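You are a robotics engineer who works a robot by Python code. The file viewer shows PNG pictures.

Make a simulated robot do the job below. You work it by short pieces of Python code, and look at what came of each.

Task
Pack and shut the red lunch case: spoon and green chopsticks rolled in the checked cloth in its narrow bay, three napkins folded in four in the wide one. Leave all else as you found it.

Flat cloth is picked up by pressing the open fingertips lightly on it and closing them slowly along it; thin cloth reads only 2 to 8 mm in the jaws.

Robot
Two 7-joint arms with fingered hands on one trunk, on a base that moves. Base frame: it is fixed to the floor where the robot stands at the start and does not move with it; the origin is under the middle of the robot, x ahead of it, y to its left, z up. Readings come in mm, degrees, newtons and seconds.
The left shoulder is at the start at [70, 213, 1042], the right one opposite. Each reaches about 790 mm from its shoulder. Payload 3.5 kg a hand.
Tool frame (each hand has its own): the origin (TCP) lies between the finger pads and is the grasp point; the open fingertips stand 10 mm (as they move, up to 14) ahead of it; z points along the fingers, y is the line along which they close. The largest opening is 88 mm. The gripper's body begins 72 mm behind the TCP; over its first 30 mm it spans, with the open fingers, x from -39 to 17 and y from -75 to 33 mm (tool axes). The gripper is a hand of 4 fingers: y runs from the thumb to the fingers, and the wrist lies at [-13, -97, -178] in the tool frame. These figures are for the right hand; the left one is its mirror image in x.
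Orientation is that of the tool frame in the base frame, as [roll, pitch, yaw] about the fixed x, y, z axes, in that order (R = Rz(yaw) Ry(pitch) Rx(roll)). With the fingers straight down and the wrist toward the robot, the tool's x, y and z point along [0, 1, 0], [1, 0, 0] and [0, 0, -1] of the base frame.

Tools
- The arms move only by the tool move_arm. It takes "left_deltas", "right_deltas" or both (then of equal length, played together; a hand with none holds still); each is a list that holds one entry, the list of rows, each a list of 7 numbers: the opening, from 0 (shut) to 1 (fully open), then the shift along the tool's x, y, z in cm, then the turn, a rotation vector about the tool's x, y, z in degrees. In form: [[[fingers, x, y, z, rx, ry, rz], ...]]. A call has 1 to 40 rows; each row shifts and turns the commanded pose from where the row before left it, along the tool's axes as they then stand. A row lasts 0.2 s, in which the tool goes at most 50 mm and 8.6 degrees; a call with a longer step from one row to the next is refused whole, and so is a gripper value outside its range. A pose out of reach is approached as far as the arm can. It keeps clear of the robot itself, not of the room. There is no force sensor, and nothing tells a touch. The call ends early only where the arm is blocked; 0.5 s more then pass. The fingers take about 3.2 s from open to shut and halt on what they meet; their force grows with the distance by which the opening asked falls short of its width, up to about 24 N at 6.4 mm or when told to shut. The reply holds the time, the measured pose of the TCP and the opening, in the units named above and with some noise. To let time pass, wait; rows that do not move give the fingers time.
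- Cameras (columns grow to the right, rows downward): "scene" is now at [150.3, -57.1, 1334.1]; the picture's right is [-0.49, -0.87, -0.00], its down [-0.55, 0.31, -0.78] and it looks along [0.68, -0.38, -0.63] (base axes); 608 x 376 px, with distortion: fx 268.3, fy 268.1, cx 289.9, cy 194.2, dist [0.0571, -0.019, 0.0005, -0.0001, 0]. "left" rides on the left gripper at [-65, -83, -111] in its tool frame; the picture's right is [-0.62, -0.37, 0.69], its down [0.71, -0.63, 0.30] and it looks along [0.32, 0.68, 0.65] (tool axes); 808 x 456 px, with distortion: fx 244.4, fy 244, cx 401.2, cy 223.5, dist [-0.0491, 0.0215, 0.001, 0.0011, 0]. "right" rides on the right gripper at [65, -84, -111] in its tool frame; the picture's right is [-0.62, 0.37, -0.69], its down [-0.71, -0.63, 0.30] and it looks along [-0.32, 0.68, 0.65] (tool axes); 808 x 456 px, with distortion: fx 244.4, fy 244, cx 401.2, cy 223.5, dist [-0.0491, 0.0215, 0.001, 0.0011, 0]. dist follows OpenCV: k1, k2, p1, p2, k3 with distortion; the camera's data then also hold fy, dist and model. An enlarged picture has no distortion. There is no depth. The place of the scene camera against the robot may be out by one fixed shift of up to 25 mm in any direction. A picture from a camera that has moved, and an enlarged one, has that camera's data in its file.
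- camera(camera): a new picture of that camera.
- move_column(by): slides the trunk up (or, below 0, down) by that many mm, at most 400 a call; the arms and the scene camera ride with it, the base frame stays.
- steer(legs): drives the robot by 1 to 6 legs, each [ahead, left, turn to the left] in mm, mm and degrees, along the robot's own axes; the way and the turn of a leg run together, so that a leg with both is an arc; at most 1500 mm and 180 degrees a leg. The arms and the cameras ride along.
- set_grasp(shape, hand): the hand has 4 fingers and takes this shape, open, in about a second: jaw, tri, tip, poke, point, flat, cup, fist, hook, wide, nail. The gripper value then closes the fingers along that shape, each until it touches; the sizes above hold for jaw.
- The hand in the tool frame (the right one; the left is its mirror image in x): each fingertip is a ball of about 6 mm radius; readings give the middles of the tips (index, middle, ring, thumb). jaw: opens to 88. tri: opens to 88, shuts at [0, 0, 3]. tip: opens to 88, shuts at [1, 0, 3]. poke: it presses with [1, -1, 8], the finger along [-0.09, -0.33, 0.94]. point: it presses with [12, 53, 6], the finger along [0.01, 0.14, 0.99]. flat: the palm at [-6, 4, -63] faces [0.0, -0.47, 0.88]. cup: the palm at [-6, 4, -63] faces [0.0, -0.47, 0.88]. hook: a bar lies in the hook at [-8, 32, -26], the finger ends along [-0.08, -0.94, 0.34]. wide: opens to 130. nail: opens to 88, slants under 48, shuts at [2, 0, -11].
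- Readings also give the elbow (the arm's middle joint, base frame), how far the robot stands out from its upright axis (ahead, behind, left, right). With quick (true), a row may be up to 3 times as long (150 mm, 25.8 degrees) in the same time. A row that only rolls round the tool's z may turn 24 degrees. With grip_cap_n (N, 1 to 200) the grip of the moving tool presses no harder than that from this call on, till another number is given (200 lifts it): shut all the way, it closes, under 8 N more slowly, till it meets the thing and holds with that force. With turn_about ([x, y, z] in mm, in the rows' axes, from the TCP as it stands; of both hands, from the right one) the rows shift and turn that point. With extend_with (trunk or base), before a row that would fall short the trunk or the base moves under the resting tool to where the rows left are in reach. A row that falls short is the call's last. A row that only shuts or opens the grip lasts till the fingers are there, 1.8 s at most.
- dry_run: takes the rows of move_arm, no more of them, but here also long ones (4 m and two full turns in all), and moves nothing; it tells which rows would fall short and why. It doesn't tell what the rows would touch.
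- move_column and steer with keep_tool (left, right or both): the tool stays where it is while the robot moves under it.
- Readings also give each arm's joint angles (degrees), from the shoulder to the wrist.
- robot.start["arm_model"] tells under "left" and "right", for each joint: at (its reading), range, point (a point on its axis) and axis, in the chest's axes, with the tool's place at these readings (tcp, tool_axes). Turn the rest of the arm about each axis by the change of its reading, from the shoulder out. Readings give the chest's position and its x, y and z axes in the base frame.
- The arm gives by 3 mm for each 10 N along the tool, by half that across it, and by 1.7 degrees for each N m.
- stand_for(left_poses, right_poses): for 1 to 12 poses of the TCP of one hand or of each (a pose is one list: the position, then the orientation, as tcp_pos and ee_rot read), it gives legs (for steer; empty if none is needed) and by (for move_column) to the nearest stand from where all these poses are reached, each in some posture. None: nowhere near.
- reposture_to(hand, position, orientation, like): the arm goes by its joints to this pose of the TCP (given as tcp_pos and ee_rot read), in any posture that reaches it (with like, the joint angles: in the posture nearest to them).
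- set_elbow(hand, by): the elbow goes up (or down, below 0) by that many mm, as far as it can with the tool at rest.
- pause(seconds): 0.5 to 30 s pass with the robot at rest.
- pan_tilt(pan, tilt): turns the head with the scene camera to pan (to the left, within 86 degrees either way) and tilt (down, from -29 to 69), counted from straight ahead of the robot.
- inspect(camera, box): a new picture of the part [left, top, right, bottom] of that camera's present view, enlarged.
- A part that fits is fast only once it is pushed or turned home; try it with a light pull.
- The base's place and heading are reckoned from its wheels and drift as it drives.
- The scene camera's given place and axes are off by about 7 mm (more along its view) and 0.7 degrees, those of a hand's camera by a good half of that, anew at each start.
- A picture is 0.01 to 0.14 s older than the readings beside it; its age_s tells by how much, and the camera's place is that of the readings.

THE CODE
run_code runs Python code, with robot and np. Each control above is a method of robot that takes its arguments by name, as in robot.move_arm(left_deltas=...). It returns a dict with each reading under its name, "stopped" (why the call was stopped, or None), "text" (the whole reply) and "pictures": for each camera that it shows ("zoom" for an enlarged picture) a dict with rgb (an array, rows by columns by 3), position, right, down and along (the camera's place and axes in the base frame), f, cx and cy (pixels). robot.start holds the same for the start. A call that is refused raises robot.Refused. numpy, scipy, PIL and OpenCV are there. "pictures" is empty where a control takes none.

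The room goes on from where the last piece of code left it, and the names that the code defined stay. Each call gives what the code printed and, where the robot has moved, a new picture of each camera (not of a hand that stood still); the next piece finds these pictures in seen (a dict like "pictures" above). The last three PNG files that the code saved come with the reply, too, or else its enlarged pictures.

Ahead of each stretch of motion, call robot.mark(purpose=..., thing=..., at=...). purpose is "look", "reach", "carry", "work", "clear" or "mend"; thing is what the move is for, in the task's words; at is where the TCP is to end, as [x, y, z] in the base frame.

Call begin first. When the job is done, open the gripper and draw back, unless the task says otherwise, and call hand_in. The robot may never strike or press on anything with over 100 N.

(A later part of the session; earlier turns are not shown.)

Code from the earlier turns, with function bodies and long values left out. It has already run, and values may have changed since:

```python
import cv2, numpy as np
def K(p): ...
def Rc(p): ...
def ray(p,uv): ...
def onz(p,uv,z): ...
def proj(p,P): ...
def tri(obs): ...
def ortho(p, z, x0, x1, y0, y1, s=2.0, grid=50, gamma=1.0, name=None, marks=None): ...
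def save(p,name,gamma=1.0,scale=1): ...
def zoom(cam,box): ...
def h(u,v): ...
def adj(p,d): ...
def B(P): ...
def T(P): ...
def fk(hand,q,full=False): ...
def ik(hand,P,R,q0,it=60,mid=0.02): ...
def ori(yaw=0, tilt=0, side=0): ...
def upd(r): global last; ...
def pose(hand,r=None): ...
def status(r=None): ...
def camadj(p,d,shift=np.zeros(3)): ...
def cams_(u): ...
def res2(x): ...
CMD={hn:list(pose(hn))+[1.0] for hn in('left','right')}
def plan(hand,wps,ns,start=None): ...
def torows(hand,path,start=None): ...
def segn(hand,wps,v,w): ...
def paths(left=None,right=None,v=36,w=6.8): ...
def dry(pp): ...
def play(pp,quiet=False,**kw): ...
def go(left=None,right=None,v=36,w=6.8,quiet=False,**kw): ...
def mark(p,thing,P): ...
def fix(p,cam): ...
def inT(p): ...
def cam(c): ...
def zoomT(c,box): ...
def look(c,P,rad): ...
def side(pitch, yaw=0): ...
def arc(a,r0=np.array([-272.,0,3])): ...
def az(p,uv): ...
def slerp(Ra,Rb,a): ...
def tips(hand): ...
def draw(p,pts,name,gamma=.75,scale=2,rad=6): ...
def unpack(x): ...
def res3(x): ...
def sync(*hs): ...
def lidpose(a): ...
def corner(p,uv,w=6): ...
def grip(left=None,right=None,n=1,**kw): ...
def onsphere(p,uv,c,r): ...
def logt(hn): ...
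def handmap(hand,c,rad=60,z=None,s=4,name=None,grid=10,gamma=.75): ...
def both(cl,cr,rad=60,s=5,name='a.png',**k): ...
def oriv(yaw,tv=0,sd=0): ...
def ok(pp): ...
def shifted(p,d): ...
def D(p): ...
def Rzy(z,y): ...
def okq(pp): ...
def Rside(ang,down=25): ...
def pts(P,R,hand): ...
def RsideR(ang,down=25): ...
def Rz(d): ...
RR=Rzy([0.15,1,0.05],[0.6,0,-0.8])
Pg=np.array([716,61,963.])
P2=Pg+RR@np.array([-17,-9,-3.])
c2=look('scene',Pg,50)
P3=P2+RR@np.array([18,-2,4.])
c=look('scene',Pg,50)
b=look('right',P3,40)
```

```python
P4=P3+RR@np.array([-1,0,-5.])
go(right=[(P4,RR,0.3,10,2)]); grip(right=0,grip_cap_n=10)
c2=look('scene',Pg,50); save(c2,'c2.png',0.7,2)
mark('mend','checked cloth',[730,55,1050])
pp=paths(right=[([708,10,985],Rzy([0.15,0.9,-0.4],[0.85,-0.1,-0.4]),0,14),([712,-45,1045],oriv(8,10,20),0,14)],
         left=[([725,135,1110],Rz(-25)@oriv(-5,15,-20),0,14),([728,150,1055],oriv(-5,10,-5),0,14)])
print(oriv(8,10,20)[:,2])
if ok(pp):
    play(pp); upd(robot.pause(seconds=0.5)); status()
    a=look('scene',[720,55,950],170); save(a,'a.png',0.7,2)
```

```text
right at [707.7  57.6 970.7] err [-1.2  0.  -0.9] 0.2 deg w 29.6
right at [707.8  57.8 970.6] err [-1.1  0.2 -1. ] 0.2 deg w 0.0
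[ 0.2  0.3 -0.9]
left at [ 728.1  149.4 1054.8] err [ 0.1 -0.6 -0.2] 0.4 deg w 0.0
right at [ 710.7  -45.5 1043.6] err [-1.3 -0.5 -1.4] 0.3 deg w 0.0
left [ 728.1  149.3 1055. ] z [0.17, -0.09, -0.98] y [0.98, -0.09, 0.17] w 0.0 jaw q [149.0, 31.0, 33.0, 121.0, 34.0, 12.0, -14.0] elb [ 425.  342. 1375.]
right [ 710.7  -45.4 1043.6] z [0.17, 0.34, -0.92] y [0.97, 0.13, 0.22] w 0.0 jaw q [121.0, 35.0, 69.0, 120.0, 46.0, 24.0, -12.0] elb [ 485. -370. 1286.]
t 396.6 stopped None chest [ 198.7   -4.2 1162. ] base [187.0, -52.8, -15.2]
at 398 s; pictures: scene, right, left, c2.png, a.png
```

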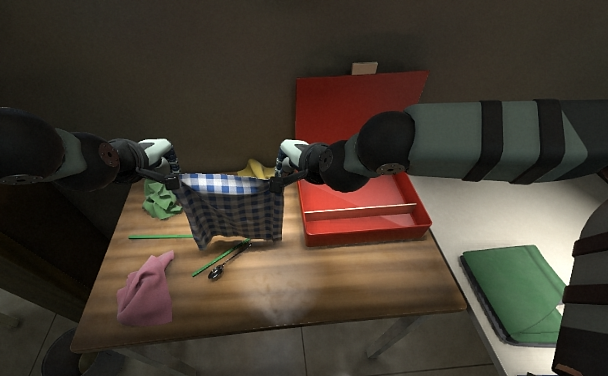

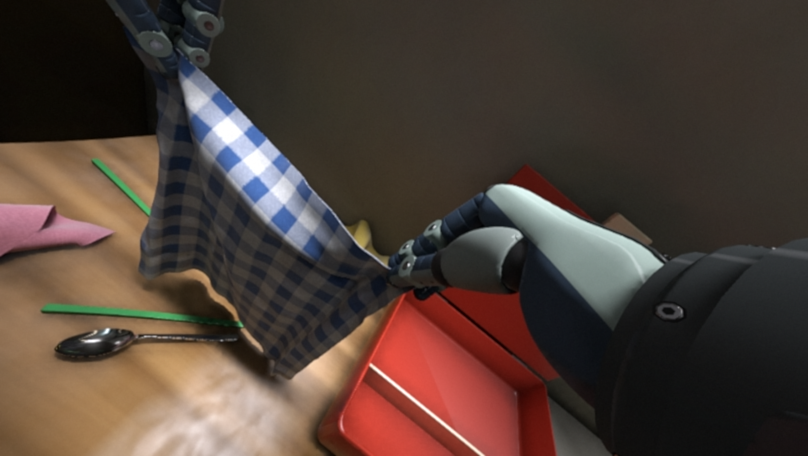

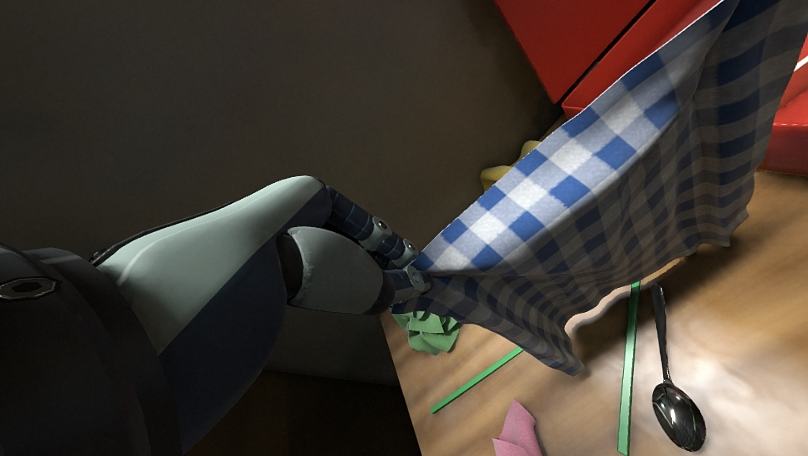

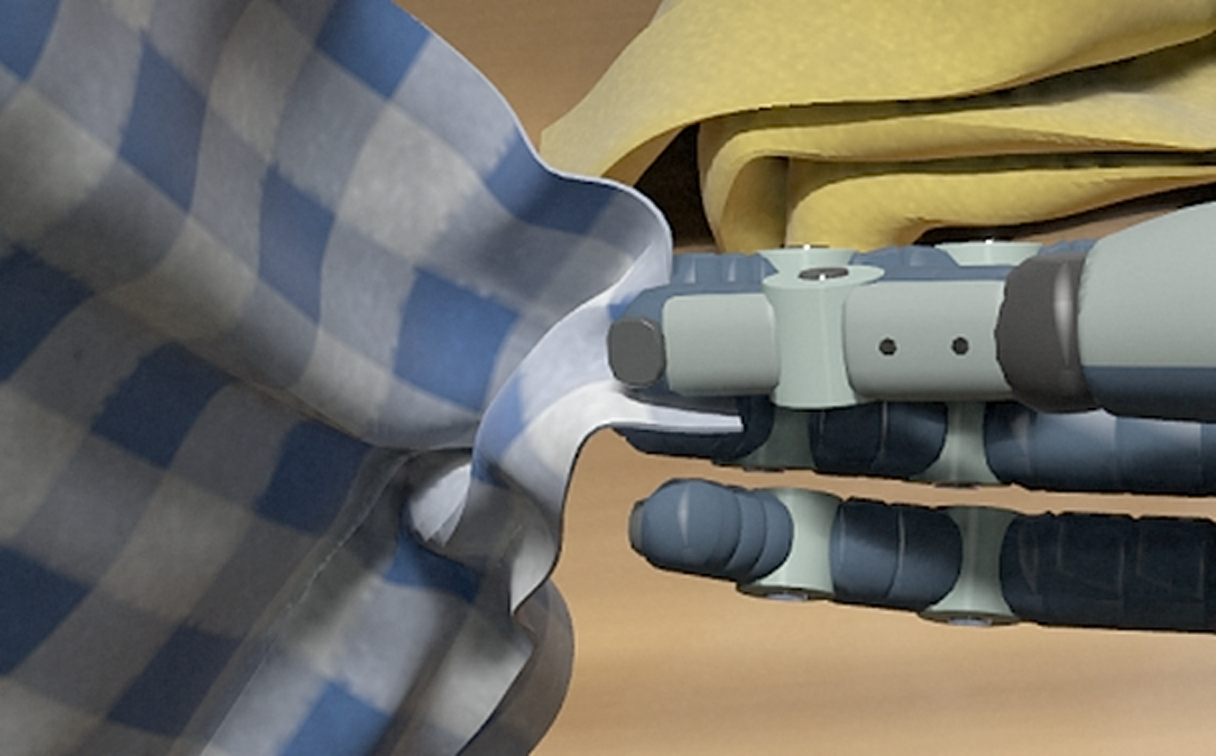

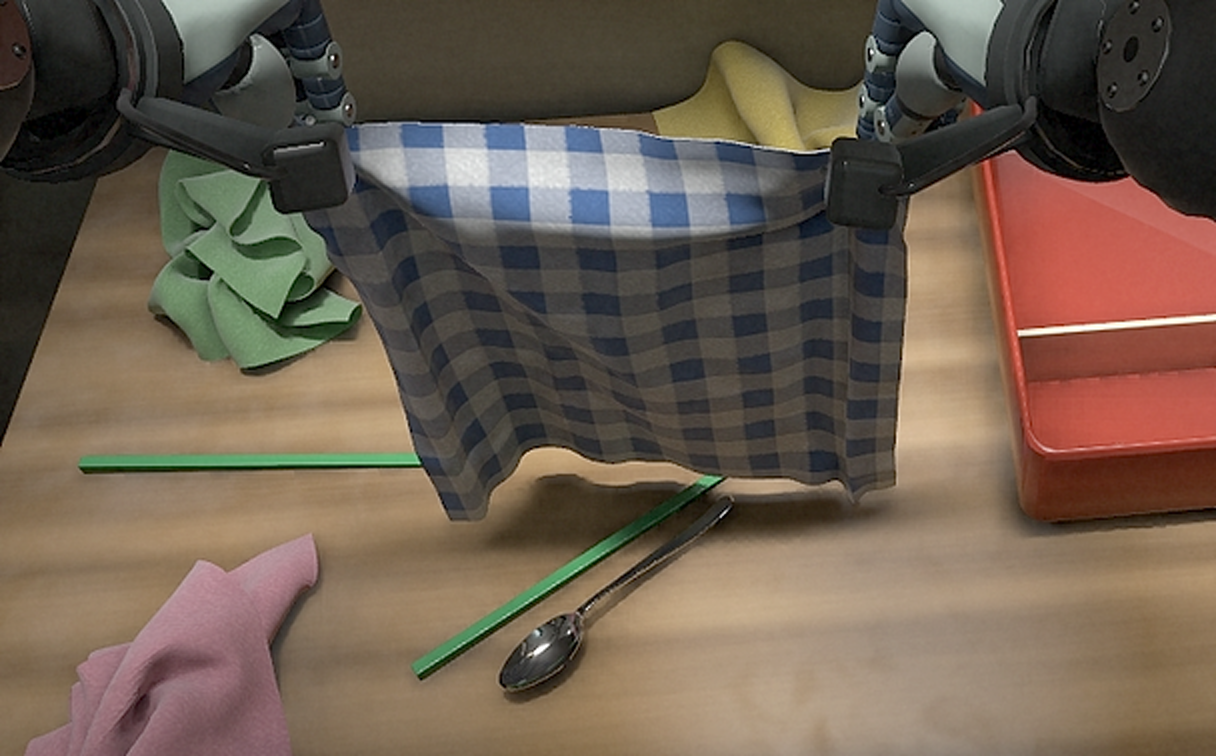

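```python
go(right=[([714,-58,1047],oriv(8,10,20),0,5)],left=[([726,157,1055],oriv(-5,10,-5),0,5)])
upd(robot.pause(seconds=0.5))
a=look('scene',[720,55,950],170); save(a,'a.png',0.7,2)
b=look('left',[720,-45,990],70); save(b,'b.png',0.6,1.5)
pl=cam('left');pr=cam('right'); save(pr,'r.png',0.6,1.5)
```

```text
left at [ 725.9  154.8 1055.3] err [-0.1 -2.2  0.3] 0.5 deg w 0.0
right at [ 712.7  -57.5 1045.8] err [-1.3  0.5 -1.2] 0.4 deg w 0.0
at 402 s; pictures: scene, right, left, a.png, b.png, r.png
```

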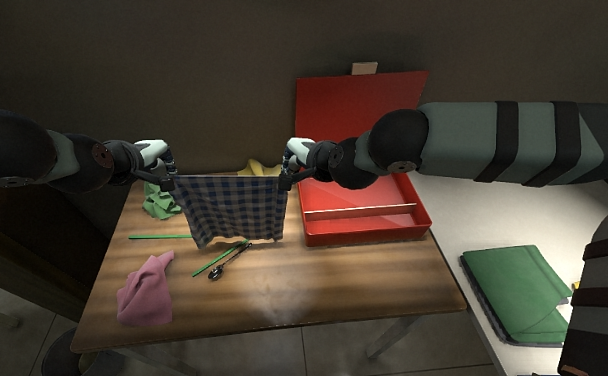

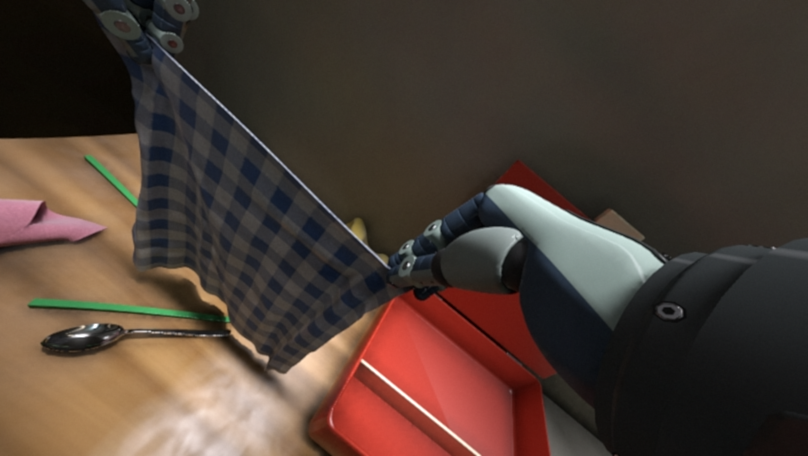

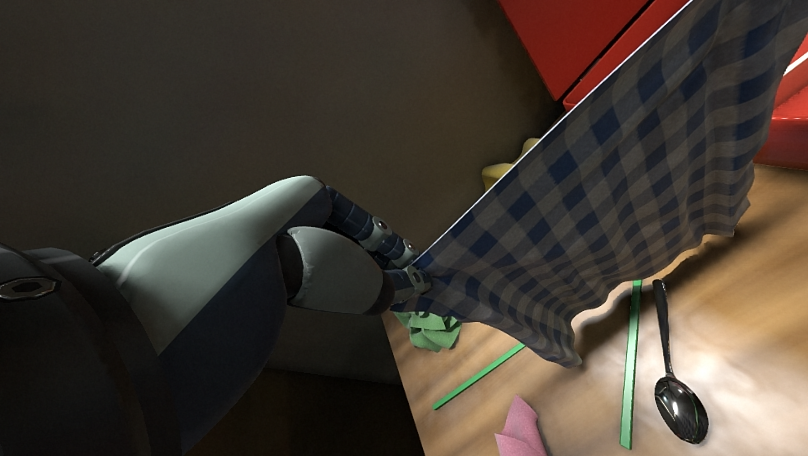

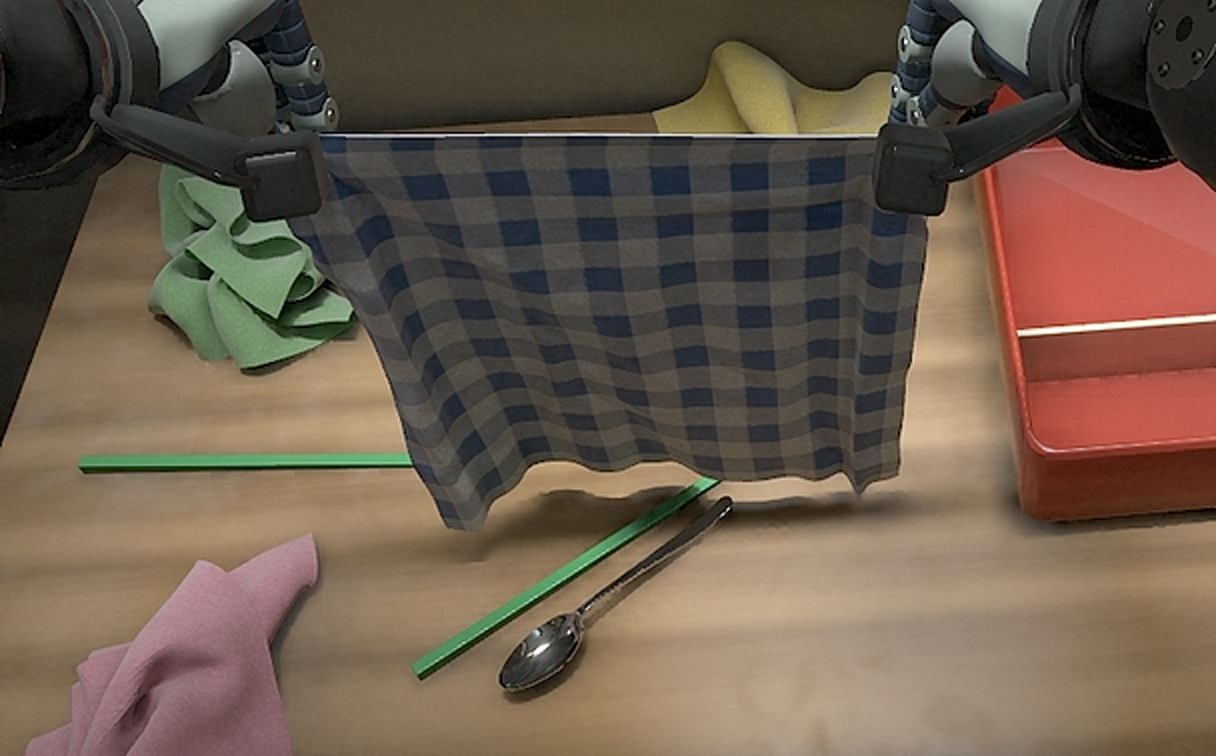

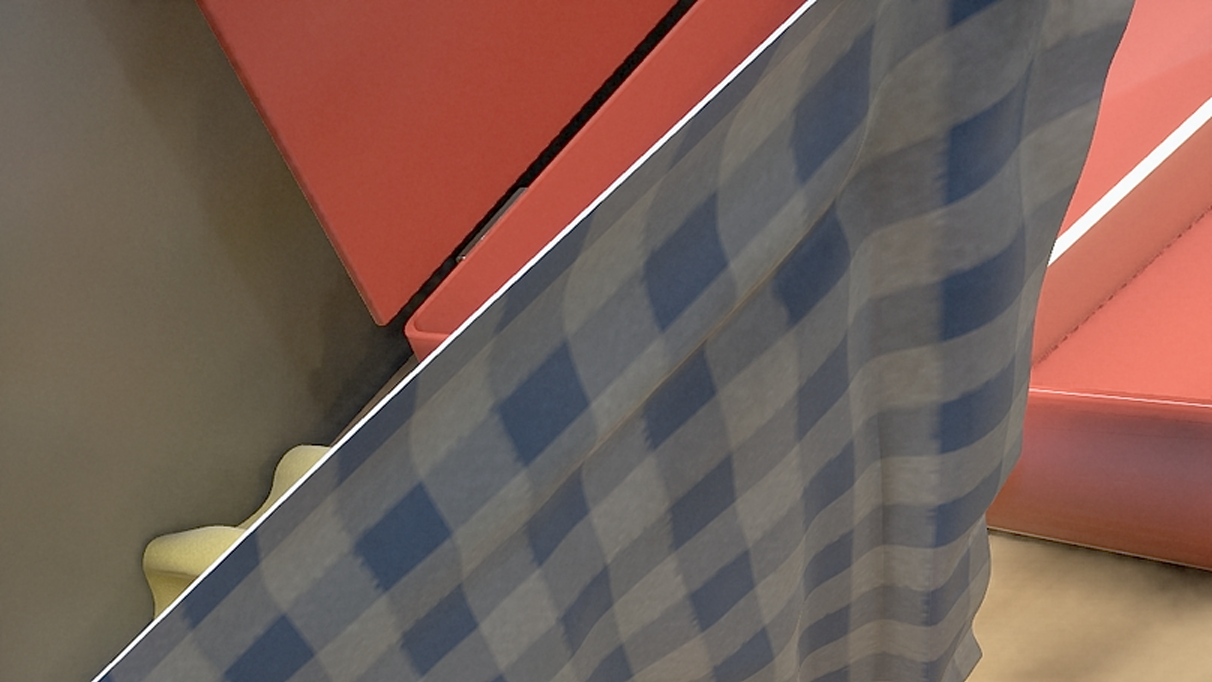

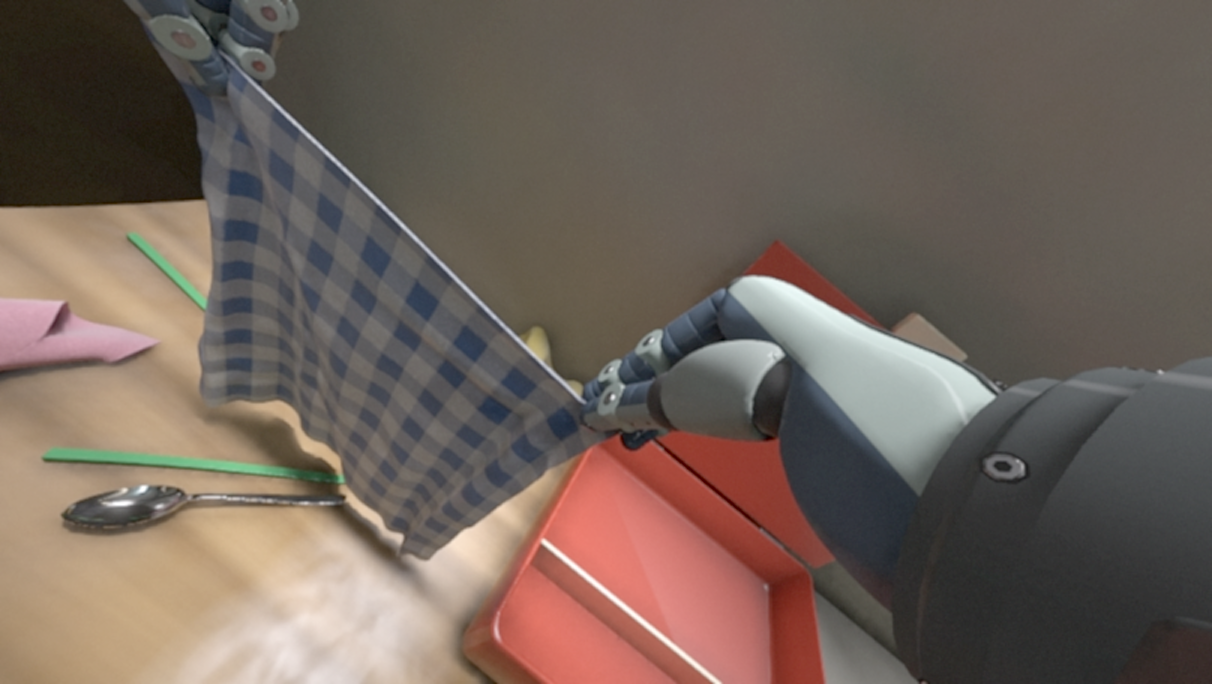

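```python
mark('mend','checked cloth',[945,58,828])
L=[([735,162,1030],oriv(-3,12,-3),0,14),([800,164,972],oriv(-2,18,0),0,16),([880,164,900],oriv(0,26,3),0,16),([950,164,826],oriv(0,30,5),0,12)]
Rr=[([724,-49,1023],oriv(6,12,12),0,14),([789,-47,966],oriv(3,18,0),0,16),([869,-47,894],oriv(0,26,-8),0,16),([939,-47,828],oriv(0,30,-10),0,12)]
pp=paths(left=L,right=Rr)
print(pts([939,-47,828],oriv(0,30,-10),'right'))
if ok(pp):
    play(pp); status()
    a=look('scene',[810,55,790],180); save(a,'a.png',0.8,2)
    save(cam('left'),'l.png',0.7,1.5); save(cam('right'),'r.png',0.7,1.5)
```

```text
{'cam': array([817.,  36., 871.]), 'wrist': array([766., -29., 933.]), 'body': array([826., -70., 873.]), 'body2': array([840., -18., 849.]), 'thumb': array([874., -39., 841.])}
left at [948.9 162.7 824.9] err [-1.1 -1.3 -1.1] 0.5 deg w 0.0
right at [940.  -44.3 826.7] err [ 1.   2.7 -1.3] 0.5 deg w 0.0
left [948.9 162.7 824.9] z [0.49, 0.09, -0.87] y [0.87, -0.01, 0.5] w 0.0 jaw q [89.0, 6.0, 25.0, 51.0, 10.0, 30.0, -24.0] elb [ 563.  220. 1133.]
right [940.  -44.3 826.7] z [0.5, -0.17, -0.85] y [0.86, 0.0, 0.5] w 0.0 jaw q [77.0, -15.0, 40.0, 23.0, 26.0, 28.0, -34.0] elb [ 531. -127. 1077.]
t 406.9 stopped None chest [ 200.4   -3.4 1161.7] base [187.0, -52.8, -15.2]
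at 407 s; pictures: scene, right, left, a.png, l.png, r.png
```

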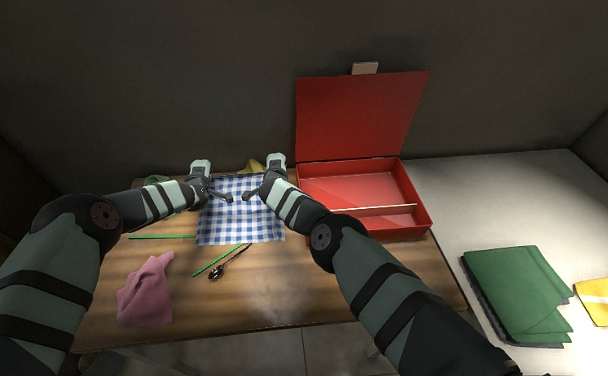

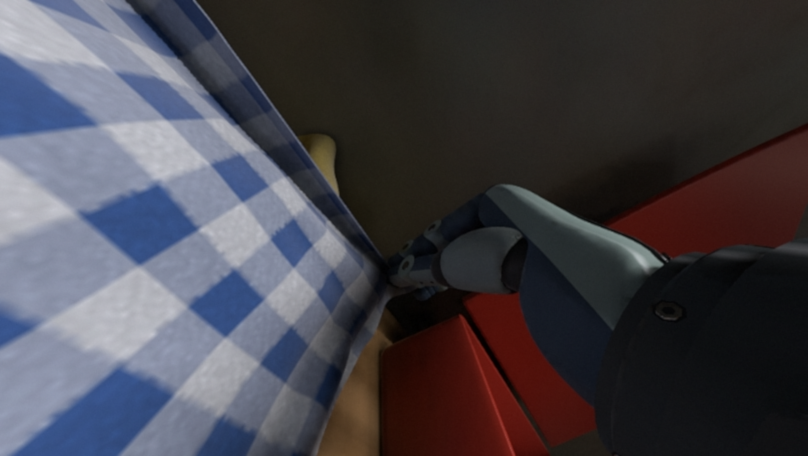

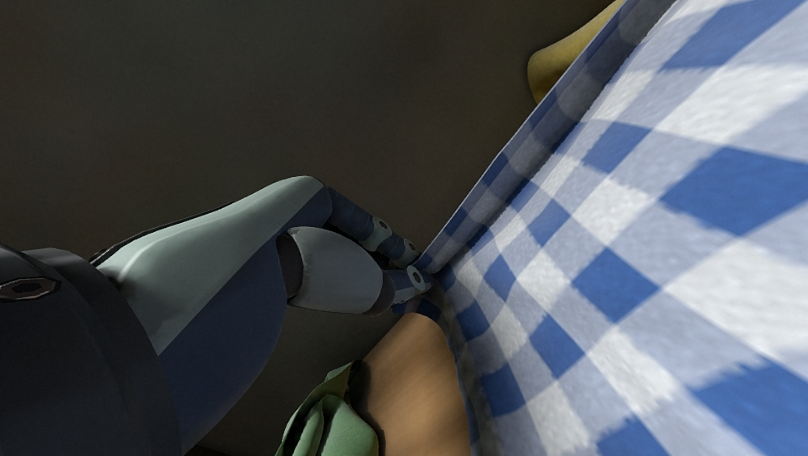

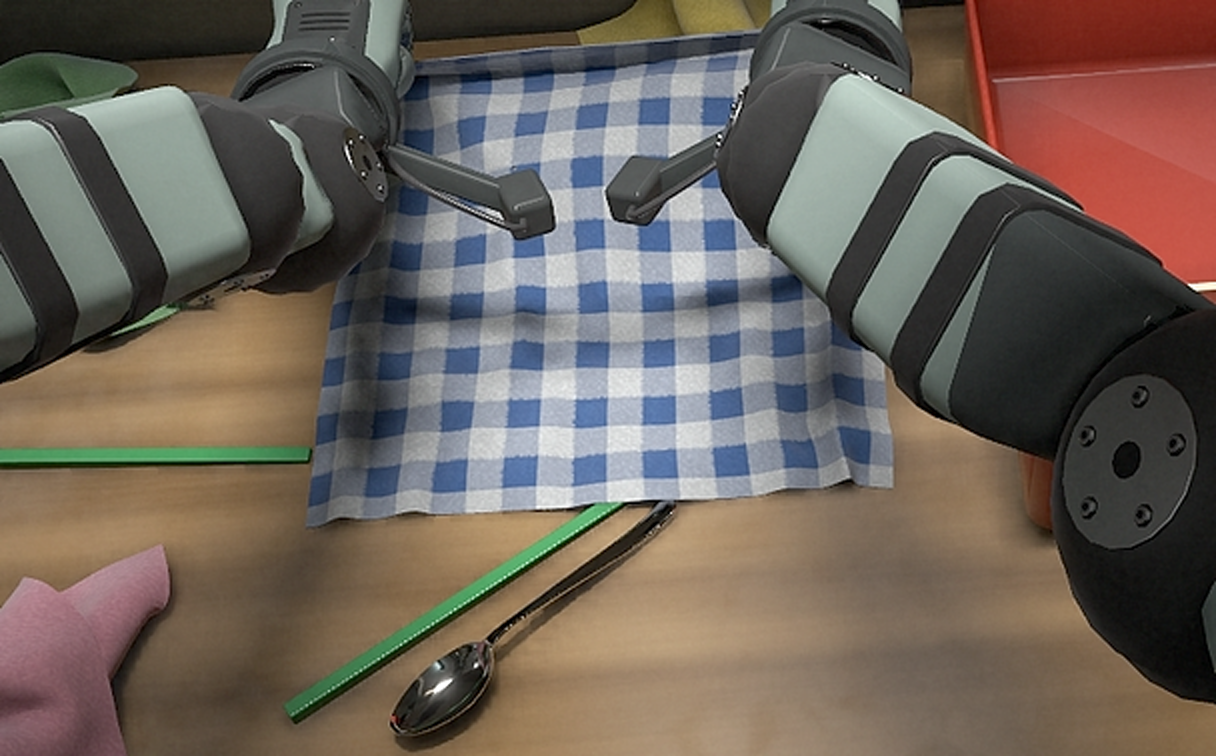

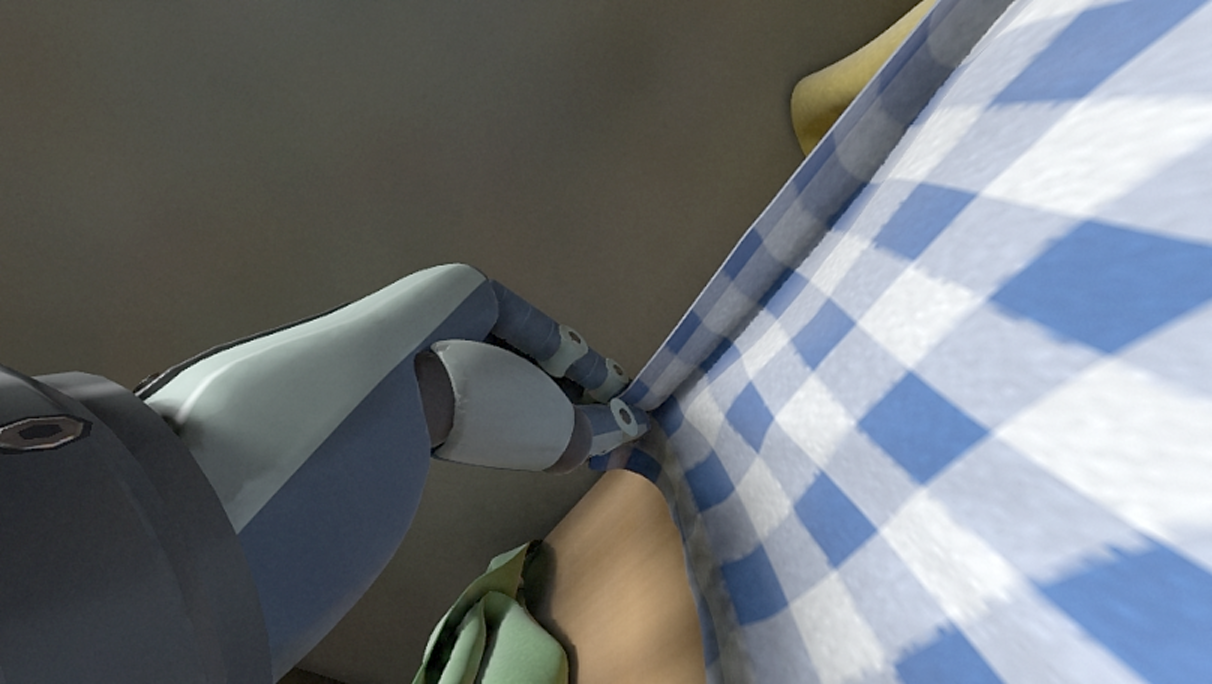

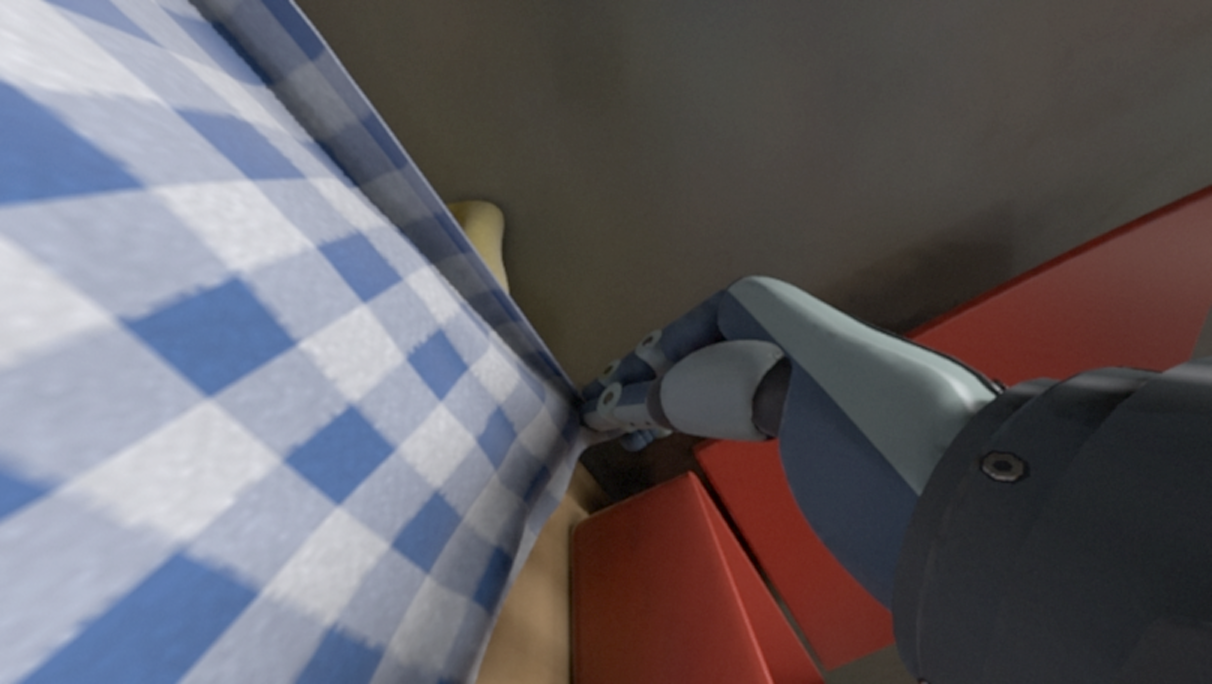

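```python
mark('clear','checked cloth',[900,58,900])
for du,tl in ((26,36),(20,40),(14,40)):
    pp=paths(left=[([962,163,826],oriv(0,32,5),0.3,6,3),([980,163,832],oriv(0,34,5),0.3,10),([965,170,885],oriv(0,34,5),0.3,18)],
         right=[([939+du*.45,-46,829],oriv(0,tl-3,-10),0.3,6,3),([939+du,-46,838],oriv(0,tl,-10),0.3,10),([945,-40,890],oriv(0,tl,-10),0.3,18)])
    o_=okq(pp); print(du,tl,o_)
    if o_: break
if o_:
    play(pp)
    pp=paths(left=[([850,240,890],oriv(0,18,0),0.3,35),([768,278,845],oriv(-3,0,0),0.3,30)],right=[([820,-20,900],oriv(12,20,0),0.3,35),([720,-20,880],oriv(28,5,0),0.3,30)])
    if ok(pp): play(pp)
    a=look('scene',[810,55,790],180); save(a,'a.png',0.8,2)
    ps=cam('scene'); ortho(a,785,600,1000,-110,260,s=2.5,name='o.png')
```

```text
26 36 False
20 40 False
14 40 True
left at [964.9 169.7 884.3] err [-0.1 -0.3 -0.7] 0.2 deg w 26.1
right at [945.1 -39.6 889.4] err [ 0.1  0.4 -0.6] 0.2 deg w 28.1
left at [767.8 277.7 846.3] err [-0.2 -0.3  1.3] 0.3 deg w 26.1
right at [718.8 -19.6 879.2] err [-1.2  0.4 -0.8] 0.4 deg w 28.1
at 412 s; pictures: scene, right, left, a.png, o.png
```

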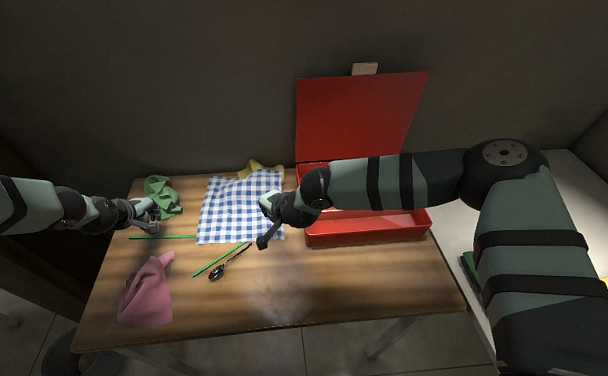

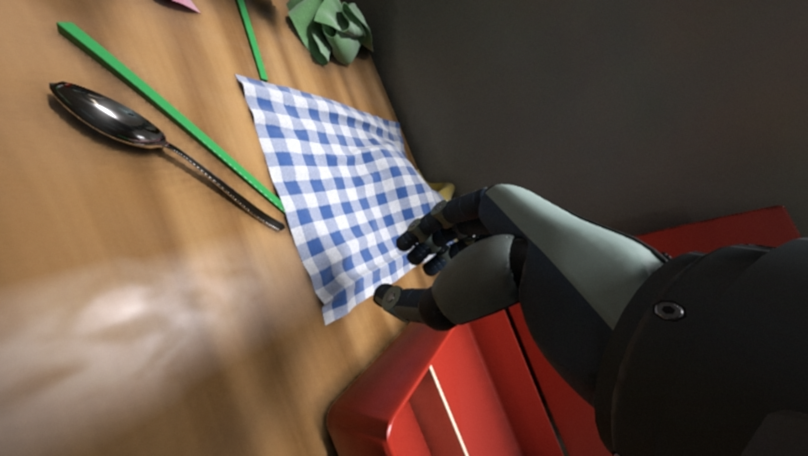

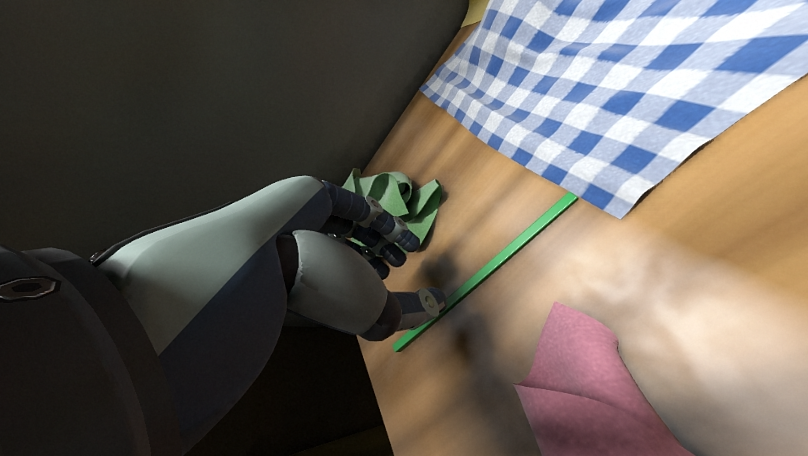

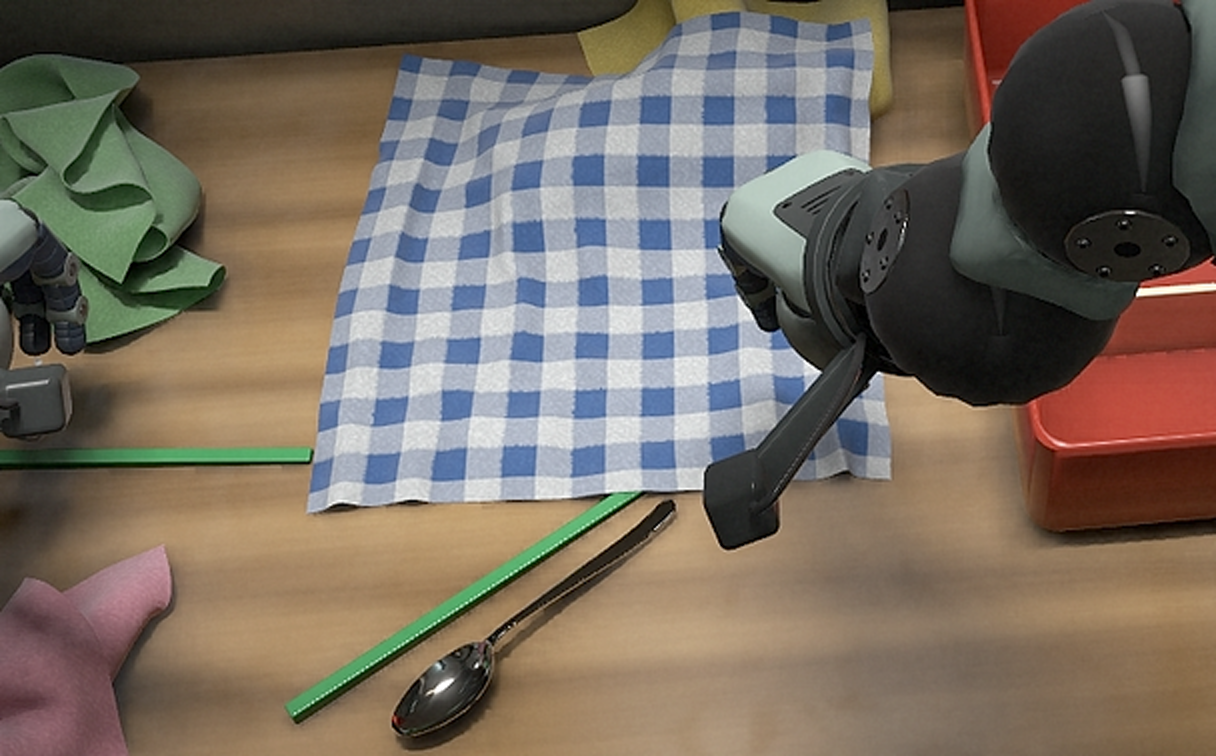

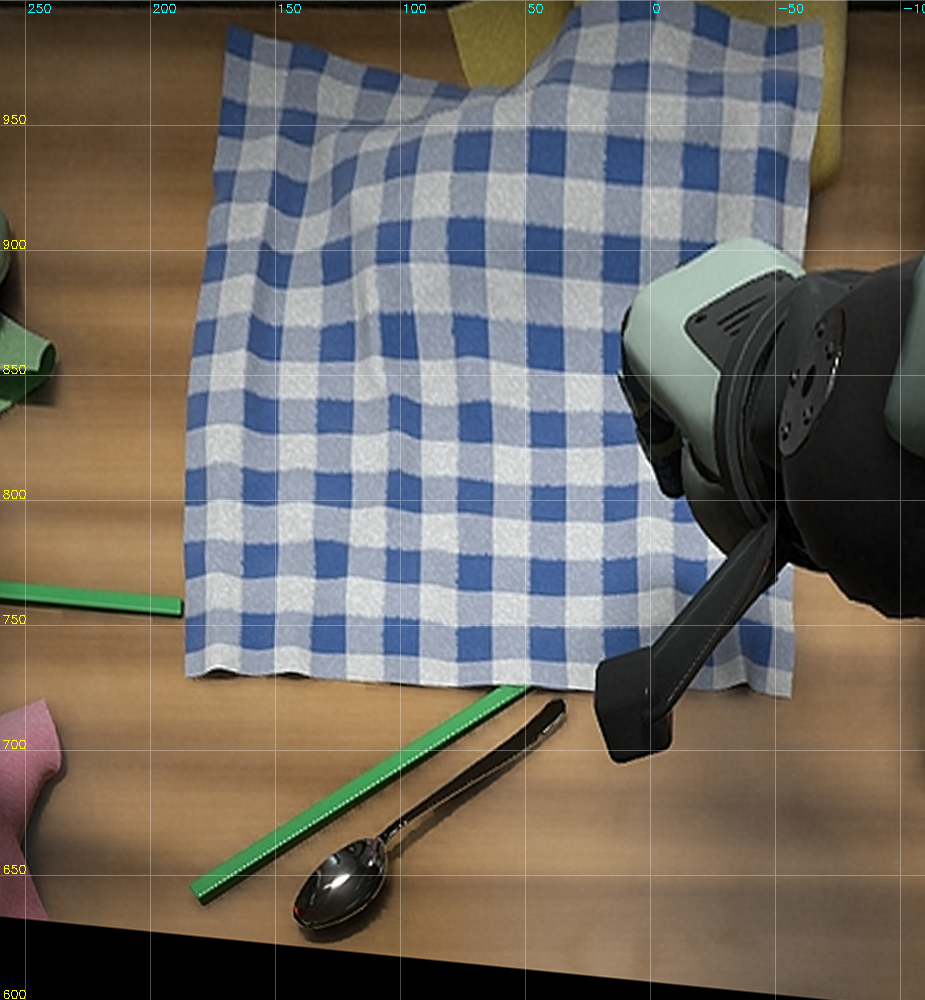

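```python
mark('reach','green chopsticks',[768,277,777])
upd(robot.set_grasp(shape='nail',hand='left')); CMD['left'][2]=1
upd(robot.set_grasp(shape='nail',hand='right')); CMD['right'][2]=1
handmap('left',[765,265],115,787.5,4,'ml.png')
handmap('right',[690,70],135,781,3.5,'mr.png')
```

```text
at 417 s; pictures: scene, right, left, ml.png, mr.png
```

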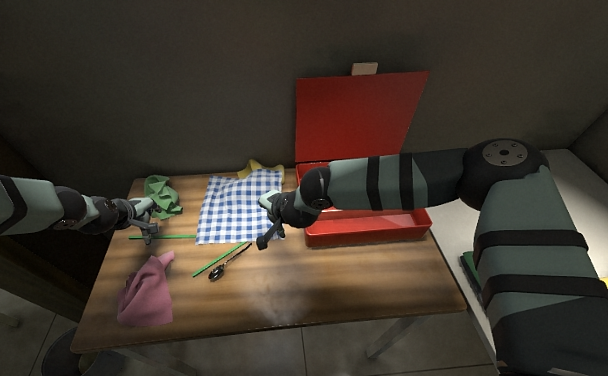

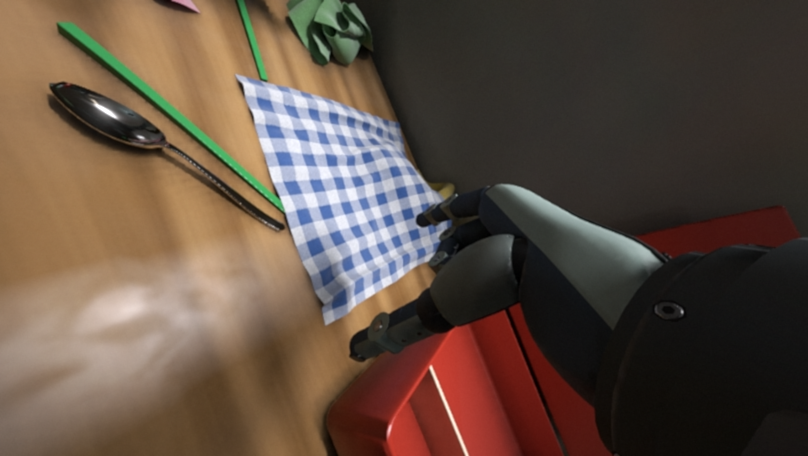

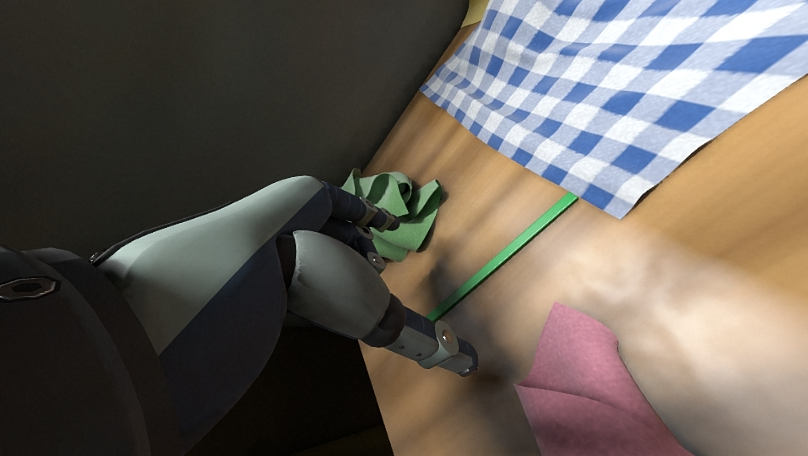

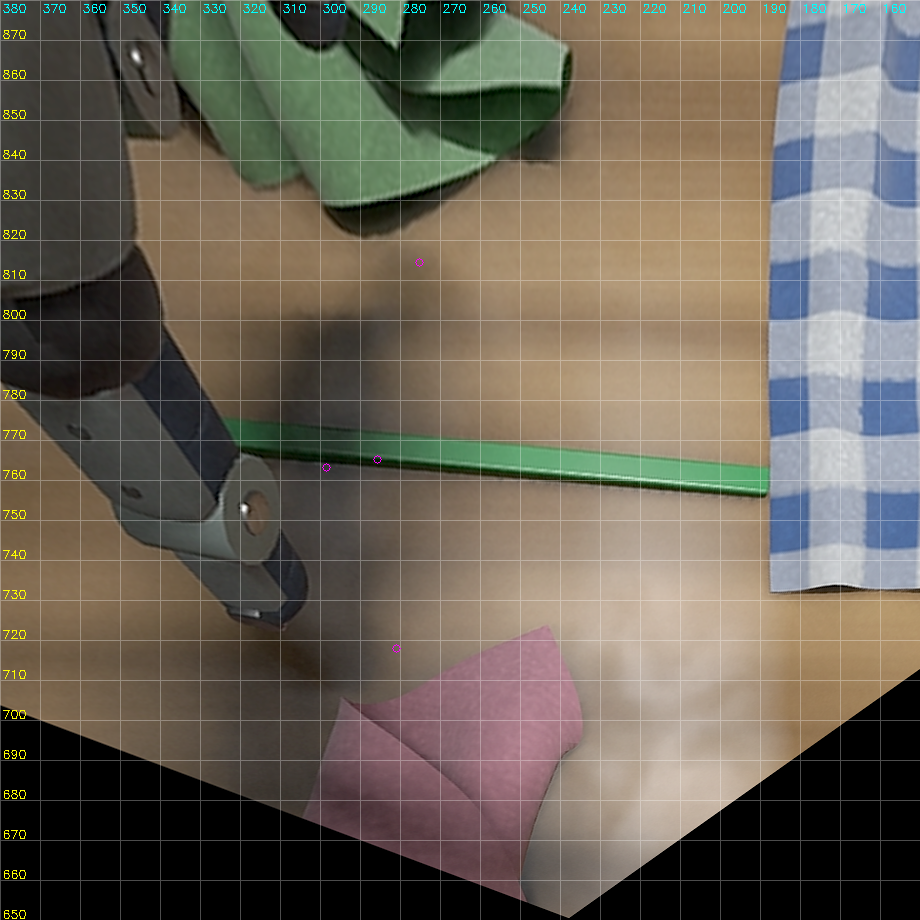

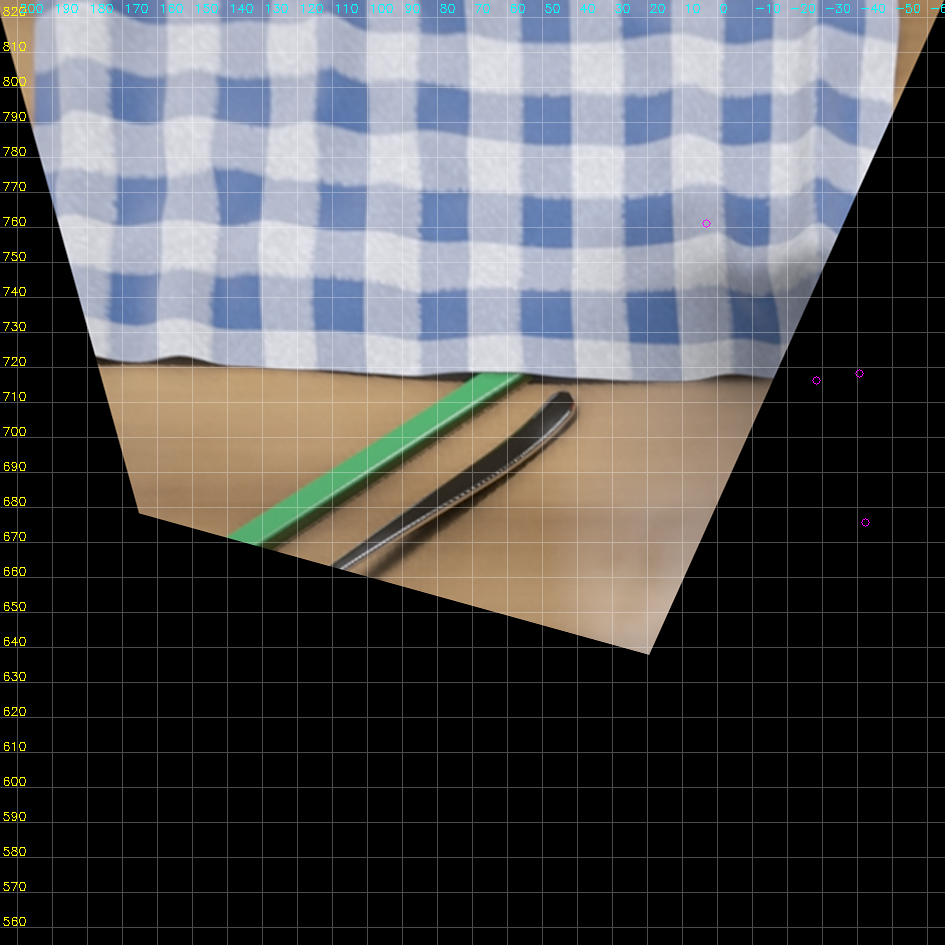

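```python
mark('reach','green chopstick and spoon',[769,279,777])
RLs=oriv(-5,0,0); RSp=oriv(38.5,0,0)
pp=paths(left=[([769.2,279,825],RLs,0.2,20,6),([769.2,279,797],RLs,0.2,12)],right=[([665,85,850],oriv(35,0,0),0.2,25,6),([659,104,803],RSp,0.2,14)])
if ok(pp):
    play(pp)
    handmap('left',[768,260],45,788,8,'ml.png')
    handmap('right',[665,100],55,788,8,'mr.png')
    b=look('right',[662,102,785],45); save(b,'b.png',0.7,1.5)
```

```text
left at [768.4 278.9 797.5] err [-0.8 -0.1  0.5] 0.4 deg w 18.3
right at [658.4 105.3 802.6] err [-0.6  1.3 -0.4] 0.2 deg w 18.3
at 421 s; pictures: scene, right, left, ml.png, mr.png, b.png
```

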